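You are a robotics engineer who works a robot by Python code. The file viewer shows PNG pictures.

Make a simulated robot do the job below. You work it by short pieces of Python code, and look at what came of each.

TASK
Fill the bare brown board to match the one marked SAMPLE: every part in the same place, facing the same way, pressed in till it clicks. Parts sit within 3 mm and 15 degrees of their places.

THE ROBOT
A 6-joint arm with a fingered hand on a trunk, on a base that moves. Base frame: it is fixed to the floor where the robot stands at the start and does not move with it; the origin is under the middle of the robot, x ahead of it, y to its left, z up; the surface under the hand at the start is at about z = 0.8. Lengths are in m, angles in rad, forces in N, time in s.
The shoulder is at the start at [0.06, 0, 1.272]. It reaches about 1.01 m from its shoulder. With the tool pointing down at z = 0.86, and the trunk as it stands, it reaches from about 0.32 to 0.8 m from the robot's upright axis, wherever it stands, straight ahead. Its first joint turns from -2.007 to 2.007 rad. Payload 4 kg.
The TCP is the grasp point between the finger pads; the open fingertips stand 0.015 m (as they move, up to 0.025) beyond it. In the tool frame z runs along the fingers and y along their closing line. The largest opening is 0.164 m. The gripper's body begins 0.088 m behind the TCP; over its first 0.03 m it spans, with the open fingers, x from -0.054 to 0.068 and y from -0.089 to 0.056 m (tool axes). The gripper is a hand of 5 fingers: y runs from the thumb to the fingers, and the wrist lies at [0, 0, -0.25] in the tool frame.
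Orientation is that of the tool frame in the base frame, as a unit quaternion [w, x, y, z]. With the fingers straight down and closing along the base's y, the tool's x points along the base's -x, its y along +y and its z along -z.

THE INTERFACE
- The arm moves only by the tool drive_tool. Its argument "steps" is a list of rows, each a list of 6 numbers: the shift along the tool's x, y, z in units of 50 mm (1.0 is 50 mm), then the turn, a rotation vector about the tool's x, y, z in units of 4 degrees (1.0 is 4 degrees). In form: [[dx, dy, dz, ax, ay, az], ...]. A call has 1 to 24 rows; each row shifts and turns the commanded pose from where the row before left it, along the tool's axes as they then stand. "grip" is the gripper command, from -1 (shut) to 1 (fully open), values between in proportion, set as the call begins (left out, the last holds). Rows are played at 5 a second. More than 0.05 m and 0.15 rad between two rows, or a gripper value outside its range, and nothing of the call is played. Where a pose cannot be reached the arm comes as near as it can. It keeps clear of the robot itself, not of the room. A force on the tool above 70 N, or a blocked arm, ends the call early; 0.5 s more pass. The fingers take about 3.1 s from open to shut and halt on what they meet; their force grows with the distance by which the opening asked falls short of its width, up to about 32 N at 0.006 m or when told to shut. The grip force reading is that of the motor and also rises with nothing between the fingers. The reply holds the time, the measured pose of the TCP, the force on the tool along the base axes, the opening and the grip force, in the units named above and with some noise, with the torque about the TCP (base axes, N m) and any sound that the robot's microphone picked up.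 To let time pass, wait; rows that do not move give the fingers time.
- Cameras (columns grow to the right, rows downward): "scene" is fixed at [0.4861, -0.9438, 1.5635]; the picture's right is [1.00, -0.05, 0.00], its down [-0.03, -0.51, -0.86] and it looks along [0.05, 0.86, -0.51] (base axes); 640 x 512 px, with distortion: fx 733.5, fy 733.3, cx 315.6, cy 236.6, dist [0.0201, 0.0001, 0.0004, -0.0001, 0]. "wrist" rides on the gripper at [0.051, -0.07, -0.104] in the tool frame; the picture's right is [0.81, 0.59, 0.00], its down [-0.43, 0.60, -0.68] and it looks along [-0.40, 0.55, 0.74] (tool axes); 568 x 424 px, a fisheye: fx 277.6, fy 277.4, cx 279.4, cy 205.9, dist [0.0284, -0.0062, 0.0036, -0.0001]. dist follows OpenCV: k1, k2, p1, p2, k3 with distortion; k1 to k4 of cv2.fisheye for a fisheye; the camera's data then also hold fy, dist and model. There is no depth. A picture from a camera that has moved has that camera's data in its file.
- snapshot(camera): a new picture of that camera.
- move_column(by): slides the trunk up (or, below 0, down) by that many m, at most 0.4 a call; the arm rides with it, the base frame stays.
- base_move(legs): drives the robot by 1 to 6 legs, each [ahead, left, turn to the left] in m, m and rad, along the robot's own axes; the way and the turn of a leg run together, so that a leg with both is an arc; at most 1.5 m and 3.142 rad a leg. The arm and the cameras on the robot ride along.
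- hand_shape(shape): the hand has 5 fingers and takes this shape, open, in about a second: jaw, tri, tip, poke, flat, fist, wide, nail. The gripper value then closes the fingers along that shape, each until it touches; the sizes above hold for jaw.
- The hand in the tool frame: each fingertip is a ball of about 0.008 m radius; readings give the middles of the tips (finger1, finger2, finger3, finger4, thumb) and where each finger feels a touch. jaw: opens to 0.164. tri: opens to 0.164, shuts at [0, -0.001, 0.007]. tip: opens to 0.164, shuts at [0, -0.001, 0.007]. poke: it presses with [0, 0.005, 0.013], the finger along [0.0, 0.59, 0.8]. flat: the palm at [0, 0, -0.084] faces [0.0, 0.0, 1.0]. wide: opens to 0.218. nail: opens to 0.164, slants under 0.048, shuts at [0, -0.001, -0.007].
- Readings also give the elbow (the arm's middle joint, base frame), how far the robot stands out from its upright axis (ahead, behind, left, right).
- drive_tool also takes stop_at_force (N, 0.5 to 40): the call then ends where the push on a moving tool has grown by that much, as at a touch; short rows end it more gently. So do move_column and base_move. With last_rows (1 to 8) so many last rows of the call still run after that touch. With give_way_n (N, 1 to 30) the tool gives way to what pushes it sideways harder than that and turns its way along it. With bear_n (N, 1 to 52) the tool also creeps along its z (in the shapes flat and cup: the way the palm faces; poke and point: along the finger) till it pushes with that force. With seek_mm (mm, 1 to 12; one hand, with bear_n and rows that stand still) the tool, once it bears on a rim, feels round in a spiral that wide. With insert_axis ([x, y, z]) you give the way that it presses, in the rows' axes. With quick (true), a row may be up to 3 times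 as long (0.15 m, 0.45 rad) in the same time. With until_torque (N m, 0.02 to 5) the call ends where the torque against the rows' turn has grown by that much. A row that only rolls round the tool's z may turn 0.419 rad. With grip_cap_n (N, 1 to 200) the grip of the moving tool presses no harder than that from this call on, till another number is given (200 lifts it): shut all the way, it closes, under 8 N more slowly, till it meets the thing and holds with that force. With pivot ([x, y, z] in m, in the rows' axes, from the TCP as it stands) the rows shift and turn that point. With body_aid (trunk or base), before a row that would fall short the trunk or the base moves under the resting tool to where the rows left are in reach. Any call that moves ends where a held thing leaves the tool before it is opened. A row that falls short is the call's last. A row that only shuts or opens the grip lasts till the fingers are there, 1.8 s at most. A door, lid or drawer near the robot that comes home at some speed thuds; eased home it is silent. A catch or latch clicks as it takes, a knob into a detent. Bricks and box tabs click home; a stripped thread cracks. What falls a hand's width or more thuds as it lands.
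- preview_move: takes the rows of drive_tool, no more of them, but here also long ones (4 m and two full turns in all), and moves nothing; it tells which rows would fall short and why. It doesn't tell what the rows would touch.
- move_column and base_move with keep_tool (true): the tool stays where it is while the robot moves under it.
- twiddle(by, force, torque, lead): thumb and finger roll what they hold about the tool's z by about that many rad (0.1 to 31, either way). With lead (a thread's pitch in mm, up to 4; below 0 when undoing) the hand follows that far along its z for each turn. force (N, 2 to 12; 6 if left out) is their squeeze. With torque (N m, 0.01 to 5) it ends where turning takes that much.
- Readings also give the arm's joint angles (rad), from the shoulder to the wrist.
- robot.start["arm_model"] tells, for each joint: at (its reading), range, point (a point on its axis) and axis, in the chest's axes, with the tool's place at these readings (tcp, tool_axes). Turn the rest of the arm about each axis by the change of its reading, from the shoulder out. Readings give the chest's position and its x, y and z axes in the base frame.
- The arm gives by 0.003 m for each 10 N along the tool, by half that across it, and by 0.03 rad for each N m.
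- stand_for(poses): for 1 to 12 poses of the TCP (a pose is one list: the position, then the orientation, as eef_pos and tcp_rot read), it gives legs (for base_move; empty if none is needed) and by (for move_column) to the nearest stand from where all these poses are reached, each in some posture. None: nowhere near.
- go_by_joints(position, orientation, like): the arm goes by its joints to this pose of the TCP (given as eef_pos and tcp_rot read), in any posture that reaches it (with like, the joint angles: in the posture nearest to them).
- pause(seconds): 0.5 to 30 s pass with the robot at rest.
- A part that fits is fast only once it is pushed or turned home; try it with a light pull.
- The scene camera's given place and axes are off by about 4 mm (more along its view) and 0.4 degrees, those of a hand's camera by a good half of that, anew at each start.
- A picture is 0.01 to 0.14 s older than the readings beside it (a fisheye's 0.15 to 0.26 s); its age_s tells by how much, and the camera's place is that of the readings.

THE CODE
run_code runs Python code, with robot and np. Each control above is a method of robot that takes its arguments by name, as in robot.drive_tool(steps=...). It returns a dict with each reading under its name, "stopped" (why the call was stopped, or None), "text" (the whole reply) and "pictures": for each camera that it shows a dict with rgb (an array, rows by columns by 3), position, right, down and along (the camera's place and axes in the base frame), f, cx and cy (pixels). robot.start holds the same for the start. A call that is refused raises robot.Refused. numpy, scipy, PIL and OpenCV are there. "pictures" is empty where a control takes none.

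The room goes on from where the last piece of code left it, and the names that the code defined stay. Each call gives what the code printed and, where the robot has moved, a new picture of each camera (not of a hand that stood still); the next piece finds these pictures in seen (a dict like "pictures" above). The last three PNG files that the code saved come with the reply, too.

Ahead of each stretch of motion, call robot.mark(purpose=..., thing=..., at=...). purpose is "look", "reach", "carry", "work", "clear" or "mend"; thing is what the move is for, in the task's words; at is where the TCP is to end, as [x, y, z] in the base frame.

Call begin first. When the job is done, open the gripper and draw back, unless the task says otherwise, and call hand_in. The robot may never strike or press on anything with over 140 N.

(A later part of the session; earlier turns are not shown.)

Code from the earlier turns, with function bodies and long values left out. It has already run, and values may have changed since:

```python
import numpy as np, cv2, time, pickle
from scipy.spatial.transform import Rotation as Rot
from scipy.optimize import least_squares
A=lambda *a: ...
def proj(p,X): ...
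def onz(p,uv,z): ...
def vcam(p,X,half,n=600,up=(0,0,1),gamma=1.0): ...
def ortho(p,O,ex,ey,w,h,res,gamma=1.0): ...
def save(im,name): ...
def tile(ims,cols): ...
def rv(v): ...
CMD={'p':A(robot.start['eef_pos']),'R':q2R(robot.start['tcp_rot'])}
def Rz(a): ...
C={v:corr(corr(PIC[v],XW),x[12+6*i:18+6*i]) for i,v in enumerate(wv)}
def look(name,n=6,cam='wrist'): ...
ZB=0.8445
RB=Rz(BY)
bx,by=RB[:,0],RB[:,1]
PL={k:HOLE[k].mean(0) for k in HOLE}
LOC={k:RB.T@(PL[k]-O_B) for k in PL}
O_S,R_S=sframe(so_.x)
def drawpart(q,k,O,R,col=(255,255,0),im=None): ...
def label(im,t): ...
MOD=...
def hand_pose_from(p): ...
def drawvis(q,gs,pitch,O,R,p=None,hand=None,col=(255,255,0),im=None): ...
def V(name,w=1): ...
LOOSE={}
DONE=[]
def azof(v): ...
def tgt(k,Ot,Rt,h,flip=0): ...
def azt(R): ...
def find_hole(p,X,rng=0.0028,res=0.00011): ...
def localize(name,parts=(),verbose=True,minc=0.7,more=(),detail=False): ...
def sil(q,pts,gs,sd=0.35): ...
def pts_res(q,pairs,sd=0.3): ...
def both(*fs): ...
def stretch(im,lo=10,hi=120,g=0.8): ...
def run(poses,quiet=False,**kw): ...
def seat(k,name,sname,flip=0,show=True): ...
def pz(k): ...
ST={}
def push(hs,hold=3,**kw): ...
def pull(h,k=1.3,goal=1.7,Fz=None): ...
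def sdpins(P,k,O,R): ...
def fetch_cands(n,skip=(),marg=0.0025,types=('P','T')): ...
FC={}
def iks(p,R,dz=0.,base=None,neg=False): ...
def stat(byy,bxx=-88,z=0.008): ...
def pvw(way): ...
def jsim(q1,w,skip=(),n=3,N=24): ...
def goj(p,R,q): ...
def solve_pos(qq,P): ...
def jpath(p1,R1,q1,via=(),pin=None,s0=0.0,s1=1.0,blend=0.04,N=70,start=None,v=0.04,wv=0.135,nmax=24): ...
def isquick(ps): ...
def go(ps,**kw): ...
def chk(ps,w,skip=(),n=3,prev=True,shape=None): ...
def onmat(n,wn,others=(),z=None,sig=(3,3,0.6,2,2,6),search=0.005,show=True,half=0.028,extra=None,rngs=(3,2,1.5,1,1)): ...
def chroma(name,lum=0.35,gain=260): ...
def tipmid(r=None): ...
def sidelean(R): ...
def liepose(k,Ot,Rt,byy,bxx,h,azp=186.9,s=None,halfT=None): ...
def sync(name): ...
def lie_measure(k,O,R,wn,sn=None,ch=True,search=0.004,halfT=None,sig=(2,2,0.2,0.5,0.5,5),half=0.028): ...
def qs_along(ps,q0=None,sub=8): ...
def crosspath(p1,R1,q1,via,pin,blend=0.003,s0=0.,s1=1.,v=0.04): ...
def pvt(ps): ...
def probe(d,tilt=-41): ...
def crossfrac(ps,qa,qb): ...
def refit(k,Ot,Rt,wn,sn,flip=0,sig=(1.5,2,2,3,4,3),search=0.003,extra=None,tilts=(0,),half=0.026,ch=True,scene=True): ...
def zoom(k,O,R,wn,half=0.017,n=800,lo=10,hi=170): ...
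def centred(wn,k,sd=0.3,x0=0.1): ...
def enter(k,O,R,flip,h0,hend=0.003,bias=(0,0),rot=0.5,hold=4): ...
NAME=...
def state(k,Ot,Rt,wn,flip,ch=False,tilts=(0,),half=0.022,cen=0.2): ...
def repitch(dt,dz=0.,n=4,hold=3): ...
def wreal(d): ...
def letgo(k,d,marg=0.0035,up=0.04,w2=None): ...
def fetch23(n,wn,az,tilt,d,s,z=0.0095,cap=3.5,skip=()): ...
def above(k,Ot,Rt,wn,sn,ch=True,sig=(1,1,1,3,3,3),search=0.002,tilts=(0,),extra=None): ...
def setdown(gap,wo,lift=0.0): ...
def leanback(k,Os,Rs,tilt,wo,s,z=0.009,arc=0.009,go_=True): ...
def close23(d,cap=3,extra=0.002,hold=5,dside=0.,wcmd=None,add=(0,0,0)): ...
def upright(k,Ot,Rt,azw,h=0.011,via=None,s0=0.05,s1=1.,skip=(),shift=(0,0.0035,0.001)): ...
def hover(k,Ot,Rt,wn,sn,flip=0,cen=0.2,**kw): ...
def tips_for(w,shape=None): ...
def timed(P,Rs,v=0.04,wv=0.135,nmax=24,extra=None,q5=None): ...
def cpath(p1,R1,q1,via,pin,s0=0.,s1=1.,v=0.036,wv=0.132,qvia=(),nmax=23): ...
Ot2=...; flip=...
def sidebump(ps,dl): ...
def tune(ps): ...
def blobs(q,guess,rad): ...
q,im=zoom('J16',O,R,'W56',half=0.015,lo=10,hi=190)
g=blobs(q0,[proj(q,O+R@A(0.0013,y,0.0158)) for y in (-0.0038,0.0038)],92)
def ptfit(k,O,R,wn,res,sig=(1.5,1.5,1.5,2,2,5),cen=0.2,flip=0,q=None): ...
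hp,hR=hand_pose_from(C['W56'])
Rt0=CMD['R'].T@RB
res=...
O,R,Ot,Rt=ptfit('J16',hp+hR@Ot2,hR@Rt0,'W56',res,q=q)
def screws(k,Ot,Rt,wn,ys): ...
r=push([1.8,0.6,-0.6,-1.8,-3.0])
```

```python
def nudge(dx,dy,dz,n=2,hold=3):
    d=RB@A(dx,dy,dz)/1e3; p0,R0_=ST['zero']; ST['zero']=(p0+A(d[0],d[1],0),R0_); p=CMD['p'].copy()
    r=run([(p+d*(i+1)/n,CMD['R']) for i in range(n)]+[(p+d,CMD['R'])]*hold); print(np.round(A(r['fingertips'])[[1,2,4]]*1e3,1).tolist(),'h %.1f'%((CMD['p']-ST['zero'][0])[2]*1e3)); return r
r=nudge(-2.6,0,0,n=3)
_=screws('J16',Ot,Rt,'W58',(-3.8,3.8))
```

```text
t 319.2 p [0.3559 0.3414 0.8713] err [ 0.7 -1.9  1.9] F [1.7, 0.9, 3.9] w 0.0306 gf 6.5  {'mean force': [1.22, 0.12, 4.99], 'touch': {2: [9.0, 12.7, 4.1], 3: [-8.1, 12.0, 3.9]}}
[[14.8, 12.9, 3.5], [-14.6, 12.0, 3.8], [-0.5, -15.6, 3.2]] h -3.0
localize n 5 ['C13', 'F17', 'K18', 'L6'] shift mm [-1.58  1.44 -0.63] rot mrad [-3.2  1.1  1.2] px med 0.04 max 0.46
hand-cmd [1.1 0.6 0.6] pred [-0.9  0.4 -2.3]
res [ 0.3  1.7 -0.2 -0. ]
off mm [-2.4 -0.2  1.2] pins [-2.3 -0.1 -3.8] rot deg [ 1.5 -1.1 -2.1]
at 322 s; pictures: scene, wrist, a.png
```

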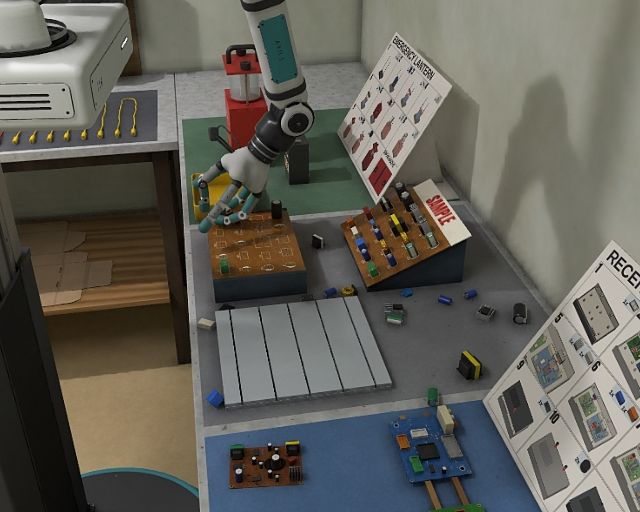

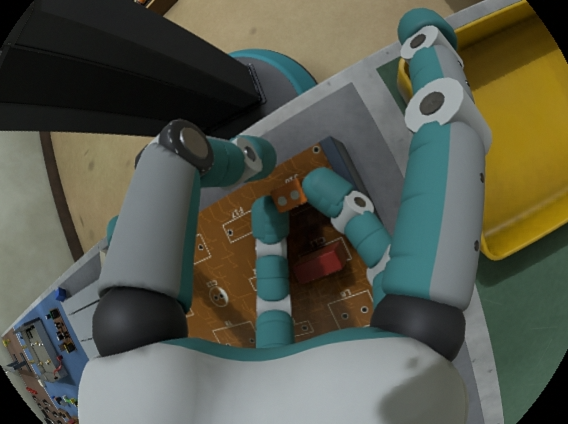

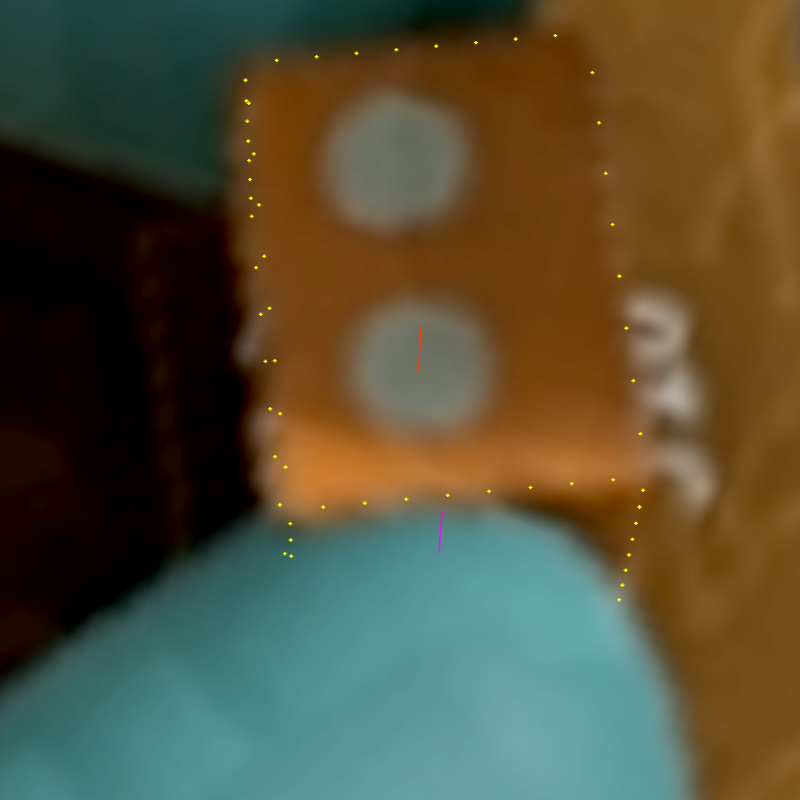

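```python
look('W59',30); look('S40',20,'scene'); localize('W59',[('J16',PL['J16'],RB)],detail=True)
hp,hR=hand_pose_from(C['W59']); Oe,Re=PL['J16']+RB@A(-0.0024,0,0.002),RB
q0=vcam(C['W59'],Oe+Re[:,2]*0.00775,0.015,800); g=blobs(q0,[proj(q0,Oe+Re@A(0.00115,y/1e3,0.0158)) for y in (-3.8,3.8)],92)
for z in (0,2,4): X=[RB.T@(onz(q0,u,ZB+0.0158+z/1e3)-PL['J16'])*1e3 for u in g]; print(z,np.round(X,2).tolist(),'spacing %.2f'%np.linalg.norm(X[0]-X[1]))
q0['rgb']=stretch(q0['rgb'],5,150,0.6); a=drawvis(q0,MOD['J16']['g'],7.6,PL['J16'],RB,C['W59'],V('W59')[1])
q1=vcam(C['S40'],PL['J16']+A(0,0,0.006),0.025,800); q1['rgb']=stretch(q1['rgb'],10,200,0.8); b=drawpart(q1,'J16',PL['J16'],RB)
save(tile([a,b],2),'a.png'); print('cam in board frame',RB.T@(C['W59']['position']-PL['J16']))
```

```text
localize n 5 ['C13', 'F17', 'K18', 'L6'] shift mm [-1.59  1.46 -0.64] rot mrad [-3.3  1.1  1.2] px med 0.04 max 0.46
   L6 [-0.   -0.03] 0.91
   L6 [ 0.01 -0.01] 0.95
   C13 [-0.02  0.02] 0.79
   F17 [ 0.03 -0.05] 0.79
   K18 [-0.31  0.15] 0.83
0 [[-1.71, -5.07, 15.8], [-1.48, 2.69, 15.8]] spacing 7.76
2 [[-1.6, -4.27, 17.8], [-1.37, 3.38, 17.8]] spacing 7.65
4 [[-1.49, -3.47, 19.8], [-1.26, 4.06, 19.8]] spacing 7.54
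cam in board frame [0.0059 0.0494 0.1523]
at 340 s; pictures: a.png
```

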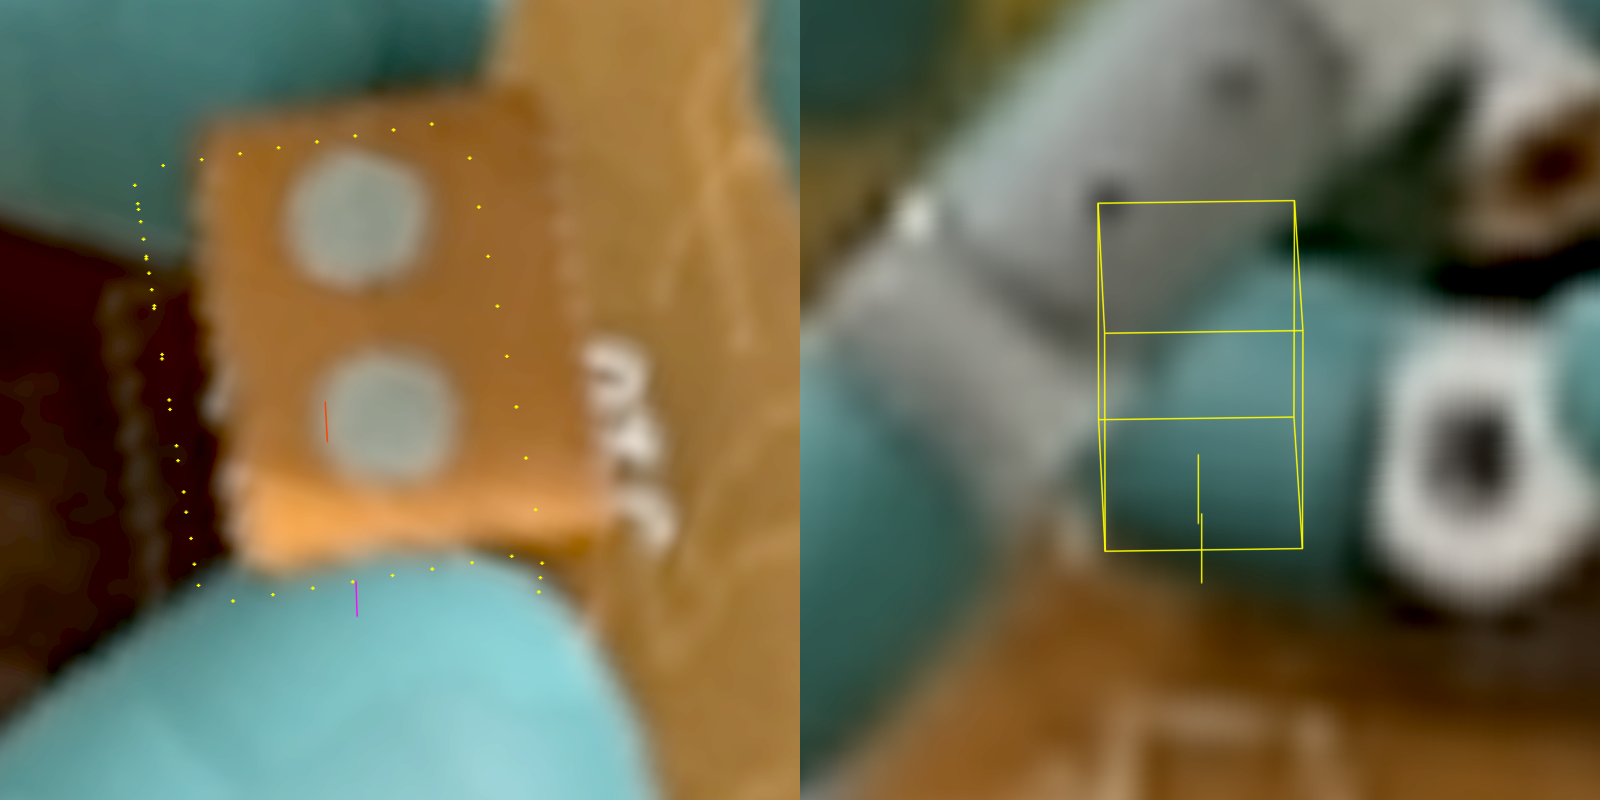

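```python
for n in ('W35','W36','W41','W48','W52'):
    keep=C[n]; D0=list(DONE); 
    if n=='W35': localize(n,verbose=False)
    out=[]
    for s in (-1,1):
        X=PL['J16']+by*s*0.0038; Y,c_=find_hole(C[n],X); out.append((np.round(RB.T@(Y-PL['J16'])*1e3,2)[:2].tolist(),round(c_,2)))
    print(n,out)
ims=[cv2.resize(stretch(ortho(C[n],PL['J16'],-by,-bx,0.026,0.026,0.0001),10,220),(400,400),interpolation=cv2.INTER_CUBIC) for n in ('W35','W36')]
for im in ims: cv2.line(im,(200,0),(200,400),(0,255,255),1); cv2.line(im,(0,200),(400,200),(0,255,255),1)
o=LOOSE['blu1']; ims.append(drawpart(vcam(C['W39'],o['O'],0.013,400,gamma=0.6),'C13',o['O'],o['R']))
o=LOOSE['hs2']; ims.append(drawpart(vcam(C['W50'],o['O'],0.016,400,gamma=0.6),'Q3',o['O'],o['R']))
ims.append(vcam(C['S35'],A(0.8143,-0.0205,0.805),0.016,400,gamma=0.6)['rgb'])
save(tile(ims,5),'a.png')
```

```text
W35 [([0.03, -3.92], 0.9), ([-0.04, 3.74], 0.91)]
W36 [([0.29, -3.97], 0.29), ([0.04, 3.62], 0.85)]
W41 [([0.11, -3.91], 0.97), ([0.1, 3.67], 0.97)]
W48 [([0.03, -3.81], 0.93), ([0.04, 3.75], 0.96)]
W52 [([-0.01, -3.79], 0.98), ([0.0, 3.8], 0.94)]
at 340 s; pictures: a.png
```

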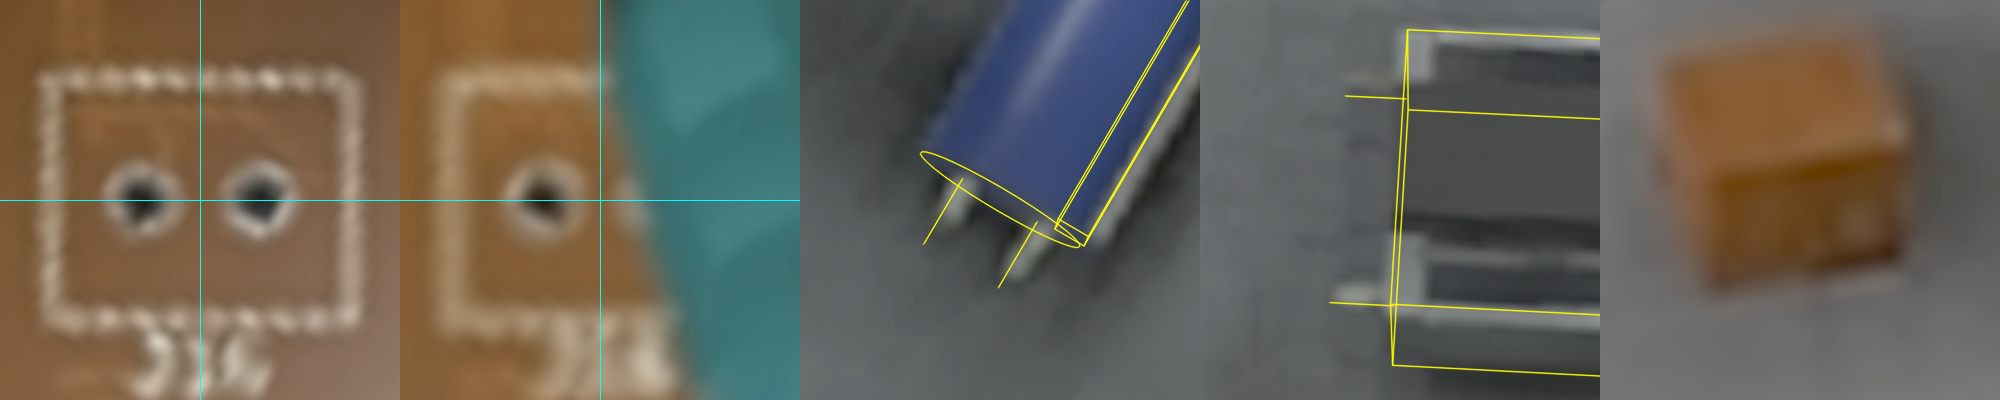

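```python
robot.mark(purpose='mend',thing=NAME['J16'],at=list(CMD['p']+A(0.002,0,0.003)))
r=nudge(1.3,-0.2,2.8,n=3)
def top_state(wn):
    look(wn,12); localize(wn,[('J16',PL['J16'],RB)],verbose=False); hp,hR=hand_pose_from(C[wn]); Oe=hp+hR@tipmid()-RB@A(0.0027,0,0.0125)
    q0=vcam(C[wn],Oe+A(0,0,0.00775),0.015,800); g=blobs(q0,[proj(q0,Oe+RB@A(0.00115,y/1e3,0.0158)) for y in (-3.8,3.8)],92)
    print('tips',np.round(RB.T@(hp+hR@tipmid()-PL['J16'])*1e3,1))
    for z in (0,2,4): X=[RB.T@(onz(q0,u,ZB+0.0158+z/1e3)-PL['J16'])*1e3 for u in g]; print('  z',z,'top',np.round(np.mean(X,0)[:2]-A(1.15,0),2),'spacing %.2f'%np.linalg.norm(X[0]-X[1]))
    q0['rgb']=stretch(q0['rgb'],5,170,0.7); save(drawvis(q0,MOD['J16']['g'],7.6,PL['J16']+A(0,0,0.003),RB,C[wn],V(wn)[1]),'a.png')
top_state('W60')
```

```text
t 341.3 p [0.355  0.3413 0.8729] err [-1.5 -2.   0.7] F [-0.1, 0.1, 1.2] w 0.0309 gf 6.8  {'mean force': [0.23, -0.16, 1.37], 'touch': {2: [8.9, 13.4, 4.8], 3: [-7.7, 13.0, 3.6]}}
[[14.6, 14.4, 3.8], [-13.7, 13.2, 3.6], [-0.5, -15.6, 3.2]] h -0.2
tips [ 1.1  0.1 15.7]
  z 0 top [-1.35 -1.52] spacing 7.70
  z 2 top [-1.25 -0.79] spacing 7.59
  z 4 top [-1.14 -0.06] spacing 7.48
at 345 s; pictures: scene, wrist, a.png
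```

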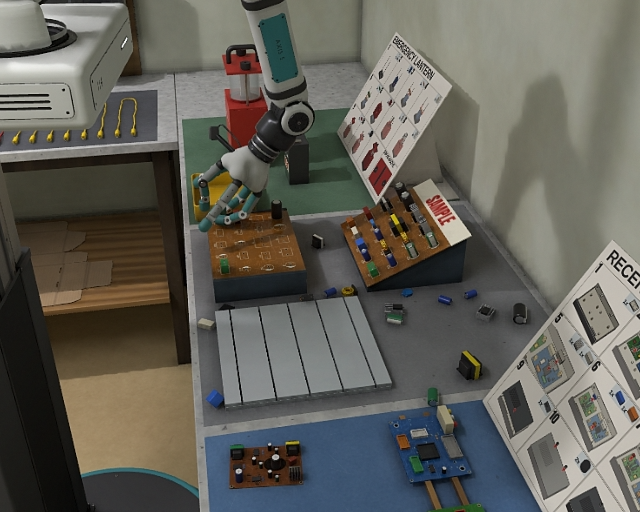

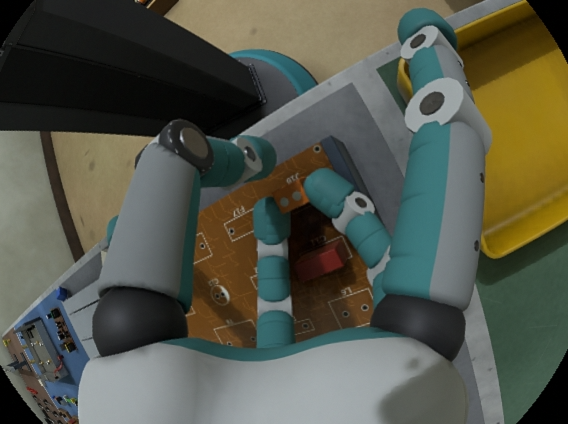

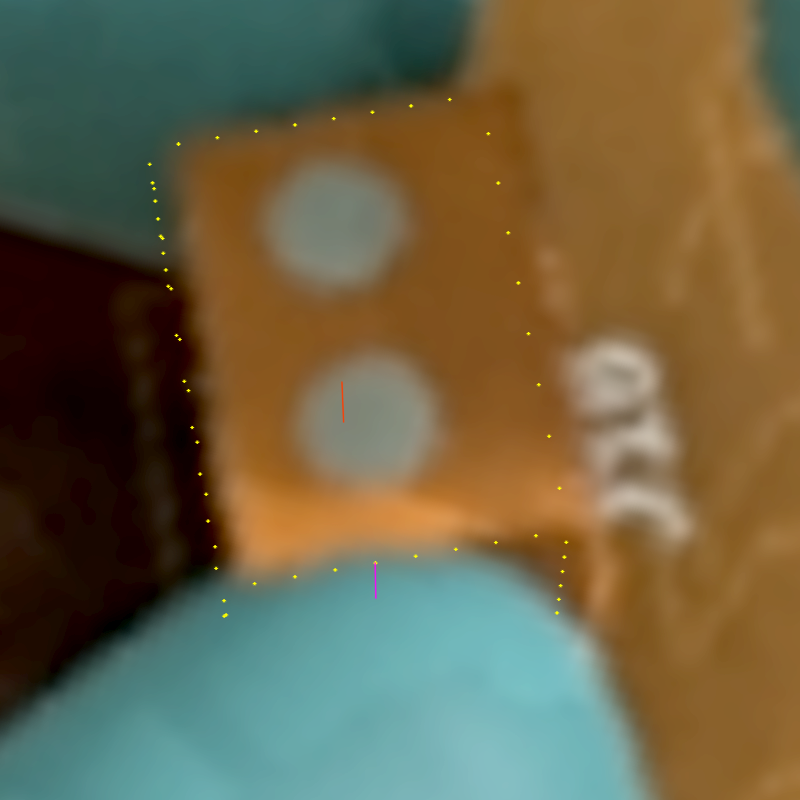

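```python
r=nudge(1.5,0,0,n=3)
top_state('W60')
```

```text
t 348.1 p [0.3578 0.3419 0.8734] err [-0.2 -1.6  1.2] F [0.9, 0.4, 0.8] w 0.0309 gf 7.5  {'mean force': [-0.33, -0.31, 0.29], 'touch': {2: [8.6, 14.2, 5.5], 3: [-7.9, 14.1, 3.4]}}
[[15.4, 14.1, 5.6], [-13.7, 13.2, 3.6], [-0.5, -15.6, 3.2]] h -0.2
tips [ 2.2  0.1 15. ]
  z 0 top [ 0.81 -1.53] spacing 7.69
  z 2 top [ 0.91 -0.8 ] spacing 7.58
  z 4 top [ 1.01 -0.08] spacing 7.46
at 352 s; pictures: scene, wrist, a.png
```

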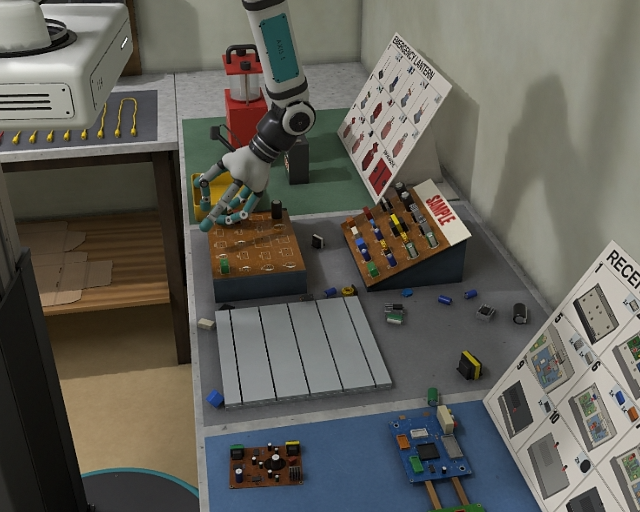

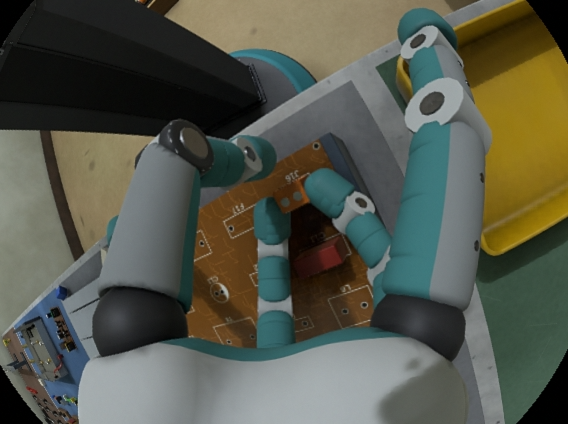

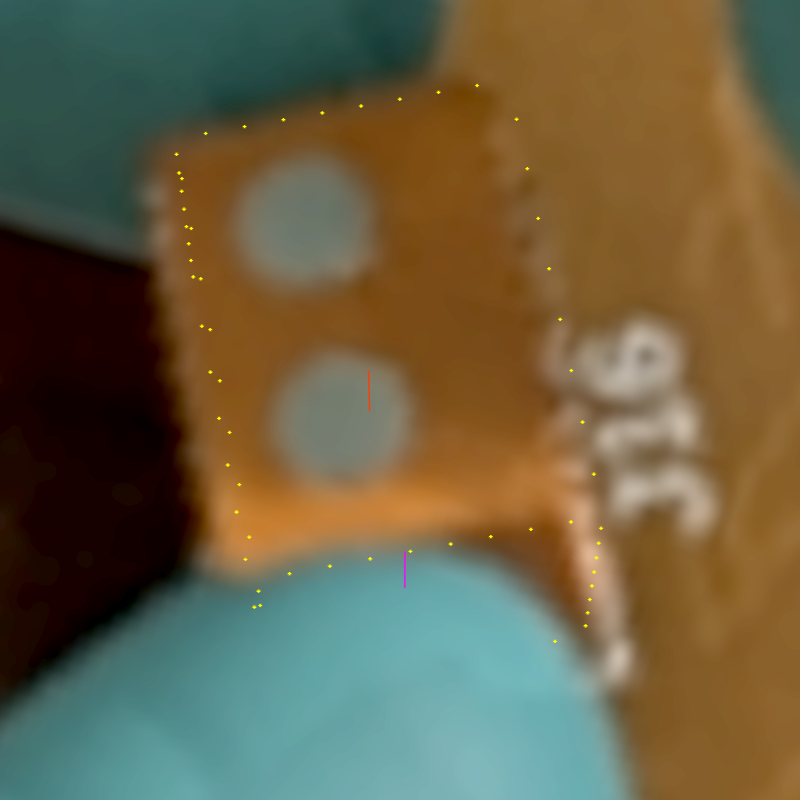

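```python
robot.mark(purpose='work',thing=NAME['J16'],at=list(CMD['p']-A(0,0,0.006)))
r=nudge(-0.3,0,-2.0,n=3)
if r['mean force'][2]<1.5:
    r=nudge(-0.5,0,-4.0,n=4)
top_state('W60')
```

```text
t 353.3 p [0.3581 0.3429 0.8717] err [ 0.4 -0.5  1.5] F [0.6, 0.2, 4.5] w 0.0311 gf 6.9  {'mean force': [1.06, 0.07, 3.95], 'touch': {2: [9.8, 13.5, 4.4], 3: [-8.2, 12.9, 4.0]}}
[[14.9, 13.7, 4.4], [-14.3, 11.1, 4.2], [-0.5, -15.6, 3.2]] h -2.2
tips [ 1.7  0.  14.1]
  z 0 top [ 1.25 -1.33] spacing 7.76
  z 2 top [ 1.34 -0.59] spacing 7.64
  z 4 top [1.43 0.15] spacing 7.53
at 357 s; pictures: scene, wrist, a.png
```

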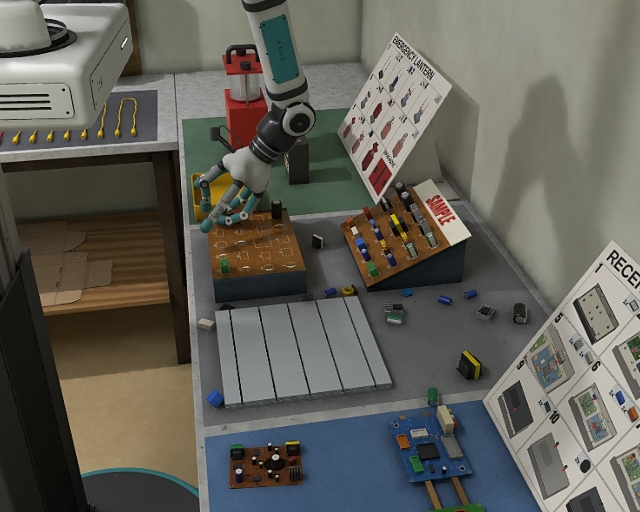

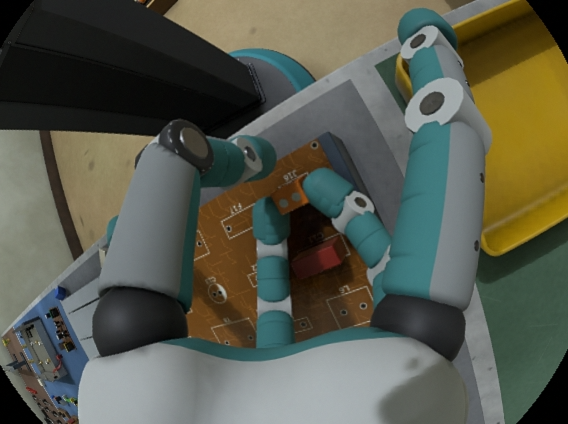

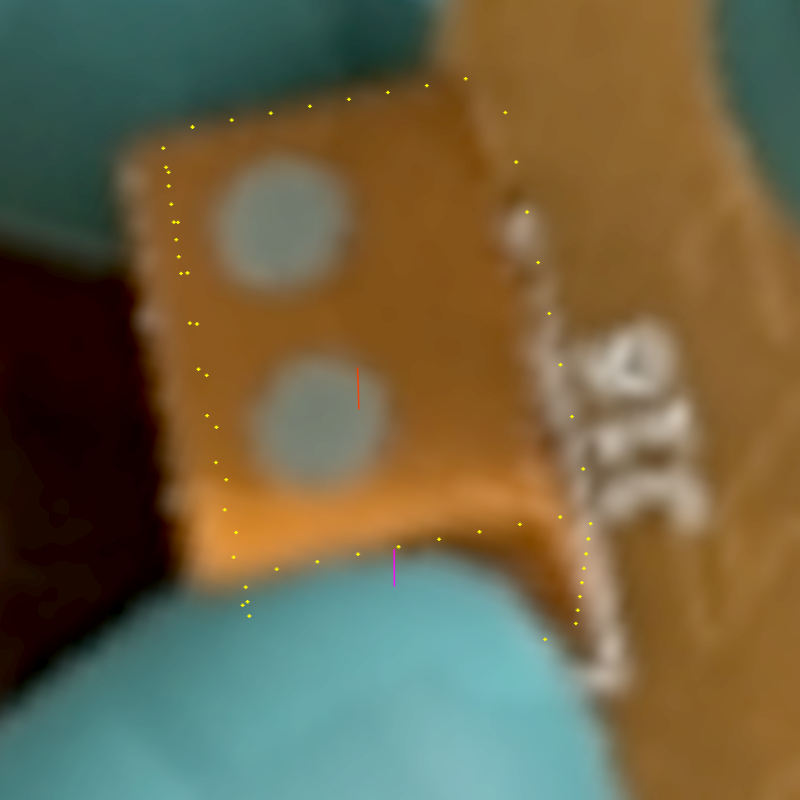

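```python
robot.mark(purpose='mend',thing=NAME['J16'],at=list(CMD['p']+A(0,0,0.004)))
def turnabout(pt,w_deg,d_mm,n=3,hold=2):
    """turn the hand about the point pt (board axes, degrees) and shift it"""
    p,Rc=CMD['p'].copy(),CMD['R']; ps=[]; h=(p-ST['zero'][0])[2]+d_mm[2]/1e3
    for s in np.arange(1,n+1)/n:
        dR=rv(RB@np.radians(w_deg)*s); ps.append((pt+RB@A(d_mm)/1e3*min(1,s*1.5)+dR@(p-pt),dR@Rc))
    ST['zero']=(ps[-1][0]-A(0,0,h),ps[-1][1]); return run(ps+[ps[-1]]*hold)
r=turnabout(CMD['p']+CMD['R']@tipmid(),(-1.0,-4,0),(-0.6,0,3.8))
top_state('W61'); hp,hR=hand_pose_from(C['W61']); print(azt(hR),sidelean(hR),np.round(A(r['fingertips'])[[1,2,4]]*1e3,1).tolist())
```

```text
t 358.4 p [0.3553 0.3423 0.8731] err [-1.  -1.2 -0.4] F [0.3, -0.2, 0.0] w 0.0312 gf 7.4  {'mean force': [0.17, -0.16, -0.07], 'touch': {2: [9.3, 15.2, 5.4], 3: [-8.2, 13.5, 5.5]}}
tips [ 1.2  0.3 16. ]
  z 0 top [-0.65 -1.16] spacing 7.86
  z 2 top [-0.68 -0.41] spacing 7.75
  z 4 top [-0.72  0.34] spacing 7.63
(7.811652970532786, 36.007034572068) -0.03659879984912062 [[14.8, 14.6, 4.6], [-13.9, 13.6, 4.2], [-0.5, -15.6, 3.2]]
at 362 s; pictures: scene, wrist, a.png
```

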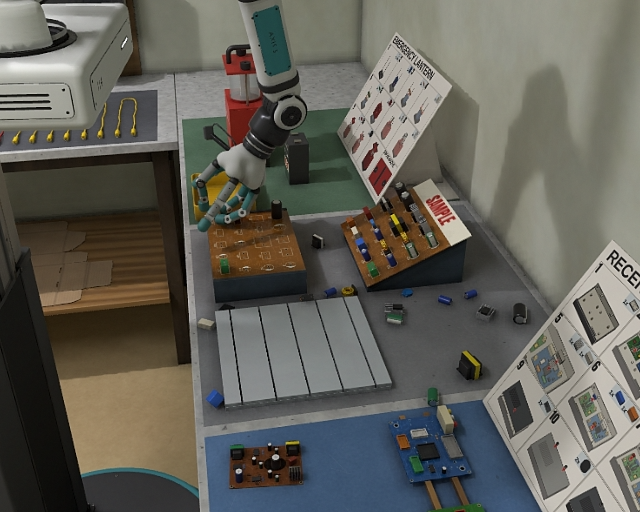

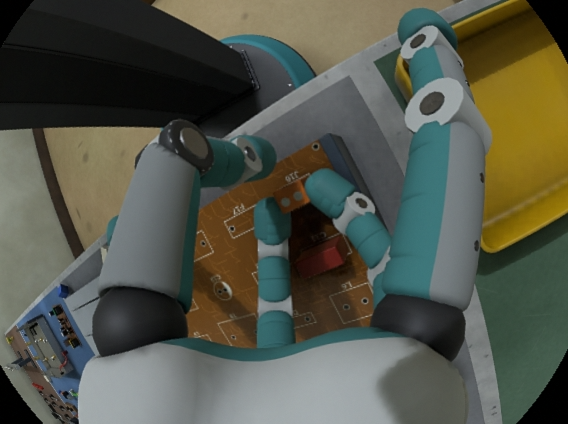

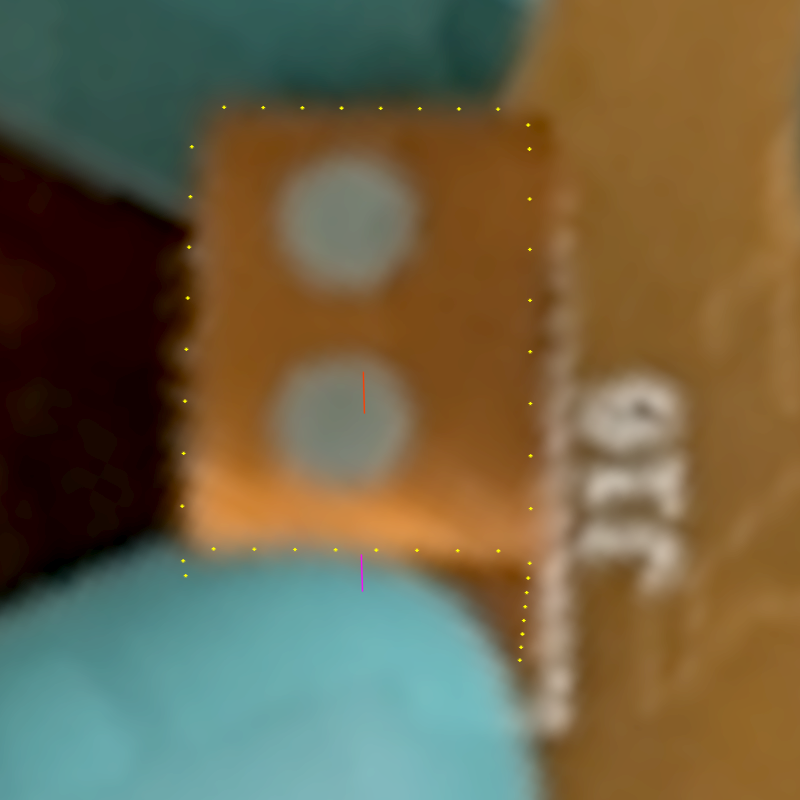

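```python
robot.mark(purpose='work',thing=NAME['J16'],at=list(CMD['p']-A(0,0,0.006)))
d=RB@A(0.7,-0.4,0)/1e3; ST['zero']=(ST['zero'][0]+d,ST['zero'][1])
r=push([1.6,0.8,0,-1.0])
top_state('W61')
```

```text
t 363.8 p [0.3567 0.3424 0.8704] err [-0.4 -0.7 -0.5] F [0.6, 0.3, -1.0] w 0.0312 gf 7.1  {'mean force': [-0.04, -0.27, 0.01], 'touch': {2: [8.7, 14.1, 4.7], 3: [-7.5, 13.8, 5.3]}}
tips [ 2.   0.3 14.2]
  z 0 top [ 0.15 -0.48] spacing 7.76
  z 2 top [0.11 0.27] spacing 7.65
  z 4 top [0.08 1.02] spacing 7.53
at 367 s; pictures: scene, wrist, a.png
```

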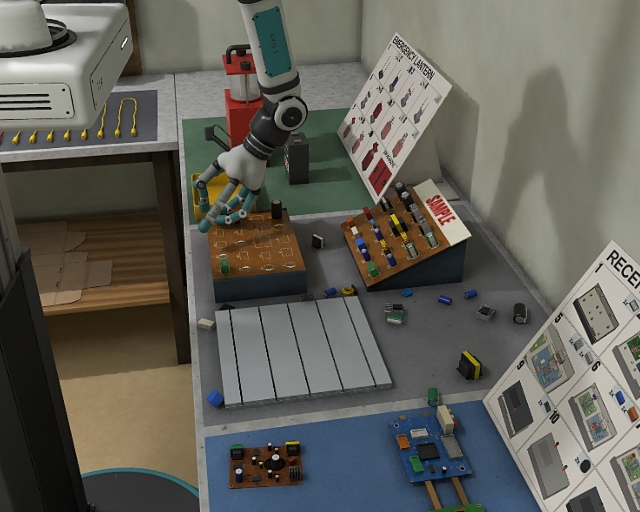

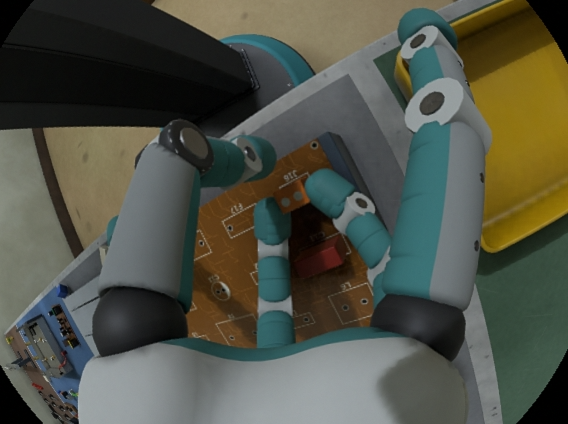

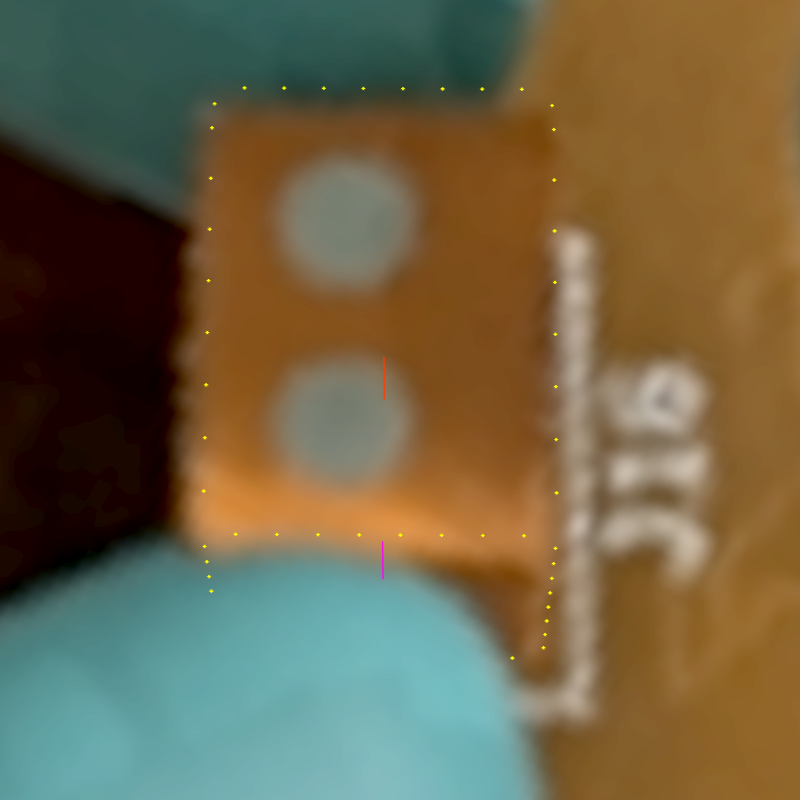

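```python
r=push([-2.2,-3.4,-4.6,-5.8]); print(np.round(A(r['fingertips'])[[1,2,4]]*1e3,1).tolist())
if r.get('heard')=='snap':
    ok=pull(-5.8,k=1.3,Fz=r['mean force'][2])
top_state('W61')
```

```text
t 370.8 p [0.3568 0.343  0.8661] err [-0.3 -0.1  0. ] F [0.1, 0.1, 3.0] w 0.0313 gf 7.0  {'mean force': [0.01, 0.09, 3.52], 'touch': {2: [9.0, 13.9, 3.5], 3: [-8.5, 12.5, 4.1]}, 'heard': 'snap'}
[[15.3, 13.7, 4.9], [-14.4, 13.2, 4.2], [-0.5, -15.6, 3.2]]
t 371.9 p [0.3563 0.3424 0.8691] err [-0.8 -0.7 -1. ] F [-0.3, -0.6, -2.4] w 0.0309 gf 6.7  {'mean force': [-0.56, -0.13, -1.79], 'touch': {2: [9.1, 15.3, 5.2], 3: [-8.3, 14.9, 4.7]}}
  holds at 1.8 N
tips [ 2.5 -0.6 12. ]
  z 0 top [-0.08 -0.31] spacing 7.50
  z 2 top [-0.12  0.44] spacing 7.39
  z 4 top [-0.16  1.2 ] spacing 7.28
at 375 s; pictures: scene, wrist, a.png
```

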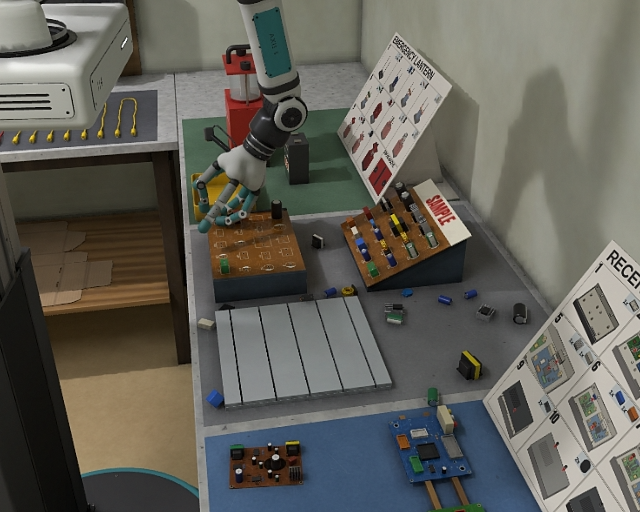

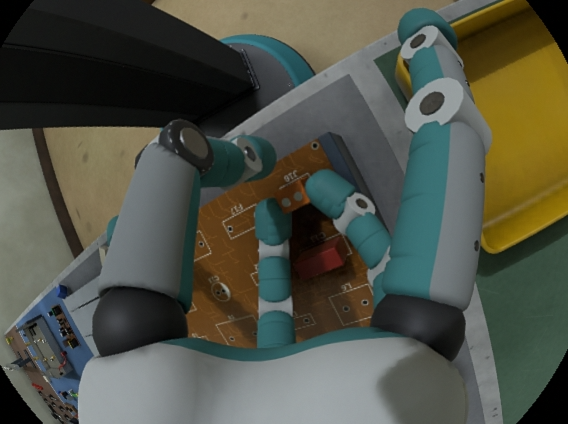

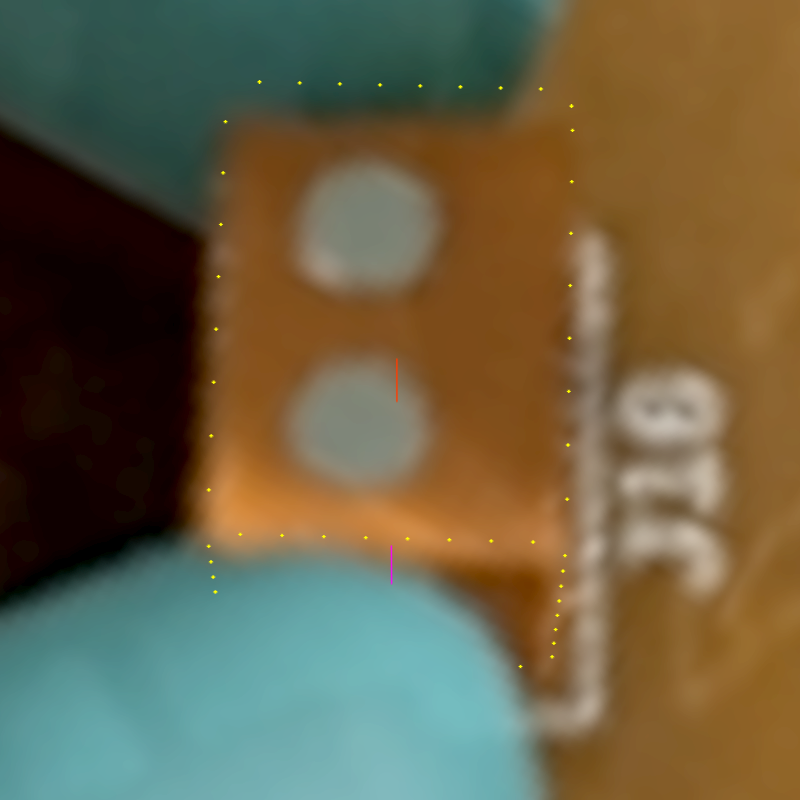

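```python
r=letgo('J16',0.0169,marg=0.003,up=0.045)
look('W62',8); look('S41',10,'scene'); localize('W62'); sync('W62'); seat('J16','W62','S41',show=False)
PINL=4.0
def summary(n,skip=(),thr=1,dzs=(0,-0.1,-0.2)):
    FC[n]=fetch_cands(n,skip); ok=[c_ for c_ in FC[n] if c_['cl']>thr]
    print(n,'az %.0f'%azof(LOOSE[n]['R'][:,2]),len(ok),'of',len(FC[n]),'skip',skip); d={}
    for c_ in ok:
        rc=next((i for i,dz in enumerate(dzs) if iks(c_['p'],c_['R'],dz)[1]>0.1),None) if True else 0
        if rc is not None: d.setdefault((c_['lab'].split()[0],c_['sh']),{}).setdefault(c_['tilt'],[]).append((c_['cl'],rc))
    print('    ','  '.join('%s%s:%s'%(a,'j' if b=='jaw' else '',','.join('%d(%.0f%s)'%(t,max(v)[0],'v'*max(v)[1]) for t,v in sorted(dd.items()))) for (a,b),dd in d.items() if b=='tip' or (a,'tip') not in d))
    if not ok: print('    best',[(c_['lab'],c_['sh'],c_['tilt'],c_['cl'],c_['hit']) for c_ in sorted(FC[n],key=lambda c_:-c_['cl'])[:3]])
t0=time.time()
summary('hs2'); summary('blk2',('hs2',)); summary('blu2',('hs2','blk2')); summary('blu1',('hs2','blk2')); summary('hs1'); summary('grn1',('hs1',)); summary('hs1',('grn1',)); summary('grn2',('T8',)); print(time.time()-t0)
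```

```text
t 377.6 p [0.3475 0.3397 0.918 ] err [-2.2 -2.6 -1.5] F [1.0, -0.1, 1.2] w 0.0455 gf 0.0  {}
localize: too few 1
seat J16 gap 0.9 tilt 2.4 -1.3 off -0.3 -0.1 yaw -4.2 score 1.53
hs2 az 53 51 of 156 skip ()
     A-20:3(10),15(6v)  A+0:3(8),15(6v)  A+20:3(8),15(7v)  B-20j:30(2),45(13)  B+0j:30(4),45(11)  B+20j:30(6),45(5)  L+-20j:3(4v),15(10),30(16)  L++0j:30(5)  L++20:45(4)  L-+0:15(7v)  T0:0(4)
blk2 az -108 6 of 156 skip ('hs2',)
     B-20:3(1v)  L++0:3(9v)  L++20:3(3v)
blu2 az -156 1 of 156 skip ('hs2', 'blk2')
     L-+0j:3(5)
blu1 az 144 0 of 156 skip ('hs2', 'blk2')
     
    best [('B-20 s0.50', 'tip', 45, np.float64(-3.1), ('sample', 'th.0')), ('B-20 s0.50', 'jaw', 45, np.float64(-3.1), ('sample', 'th.0')), ('B+0 s0.75', 'jaw', 45, np.float64(-4.7), ('wall', 'body.1'))]
hs1 az 174 12 of 156 skip ()
     L+-20:45(1)  L++0:45(3)  L--20:15(9)  L-+0:3(6),15(16),30(4)  L-+20:3(7),15(8)
grn1 az -21 74 of 156 skip ('hs1',)
     A-20j:30(8)  A+0j:15(3),30(10)  A+20:15(2),30(6)  B-20:3(10),15(15),30(8)  B+0:3(17),15(10)  B+20j:15(16)  L+-20:15(9),30(8)  L++0:15(11),30(14),45(2)  L++20:3(6),15(10),30(9),45(8)  L--20:30(6)  L-+0:30(4)  L-+20:30(2),45(2)  T180:0(5)
hs1 az 174 23 of 156 skip ('grn1',)
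     A-20:3(3)  B+0:15(4),30(1)  L+-20:45(1)  L++0:45(3)  L--20:15(9)  L-+0:3(6),15(16),30(4)  L-+20:3(7),15(8)
grn2 az -101 13 of 156 skip ('T8',)
     A+20:3(4)  B-20:15(2),30(2),45(2)  B+0:30(3),45(5)  B+20j:30(3),45(6)
51.17460536956787
at 378 s; pictures: scene, wrist
```

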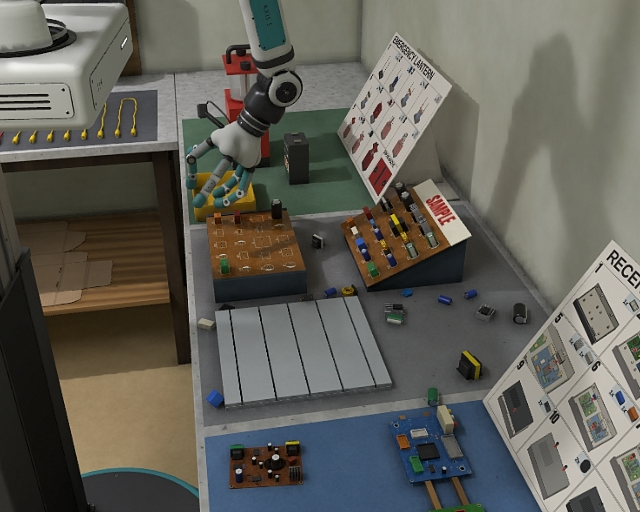

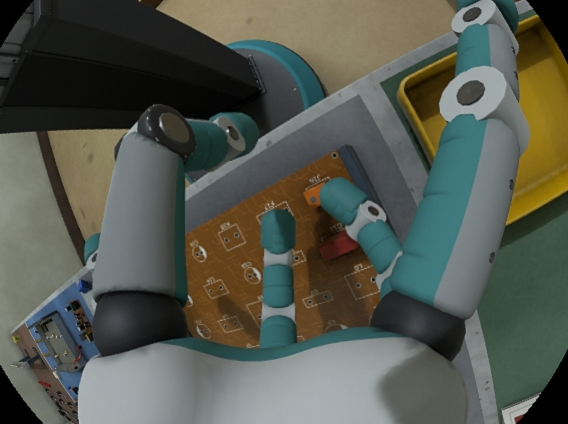

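```python
ims=[]
for n,ws in (('hs2',('W38','W49','W50','S41')),('hs1',('W38','W50','W3','S41'))):
    o=LOOSE[n]
    for w_ in ws:
        q=vcam(C[w_],o['O']+o['R'][:,2]*0.013,0.026,480); q['rgb']=stretch(q['rgb'],15,170,0.75); ims.append(label(drawpart(q,'Q3',o['O'],o['R']) if w_ in('S41',) else q['rgb'],n+' '+w_))
save(tile(ims,4),'a.png')
ims=[]
for w_ in ('W1','W2','W3','W4','W5','W37','W38','S41'):
    X=O_S+R_S@(LOC['Q4']+A(0,0,0.012)); u=proj(C[w_],X)
    if 5<u[0]<630 and 5<u[1]<420: q=vcam(C[w_],X,0.035,480); ims.append(label(stretch(q['rgb'],15,200,0.75),w_))
ims.append(cv2.resize(stretch(ortho(C['W35'],PL['Q3'],-by,-bx,0.036,0.036,0.0001),10,220),(480,480)))
save(tile(ims,4),'b.png')
```

```text
at 378 s; pictures: a.png, b.png
```

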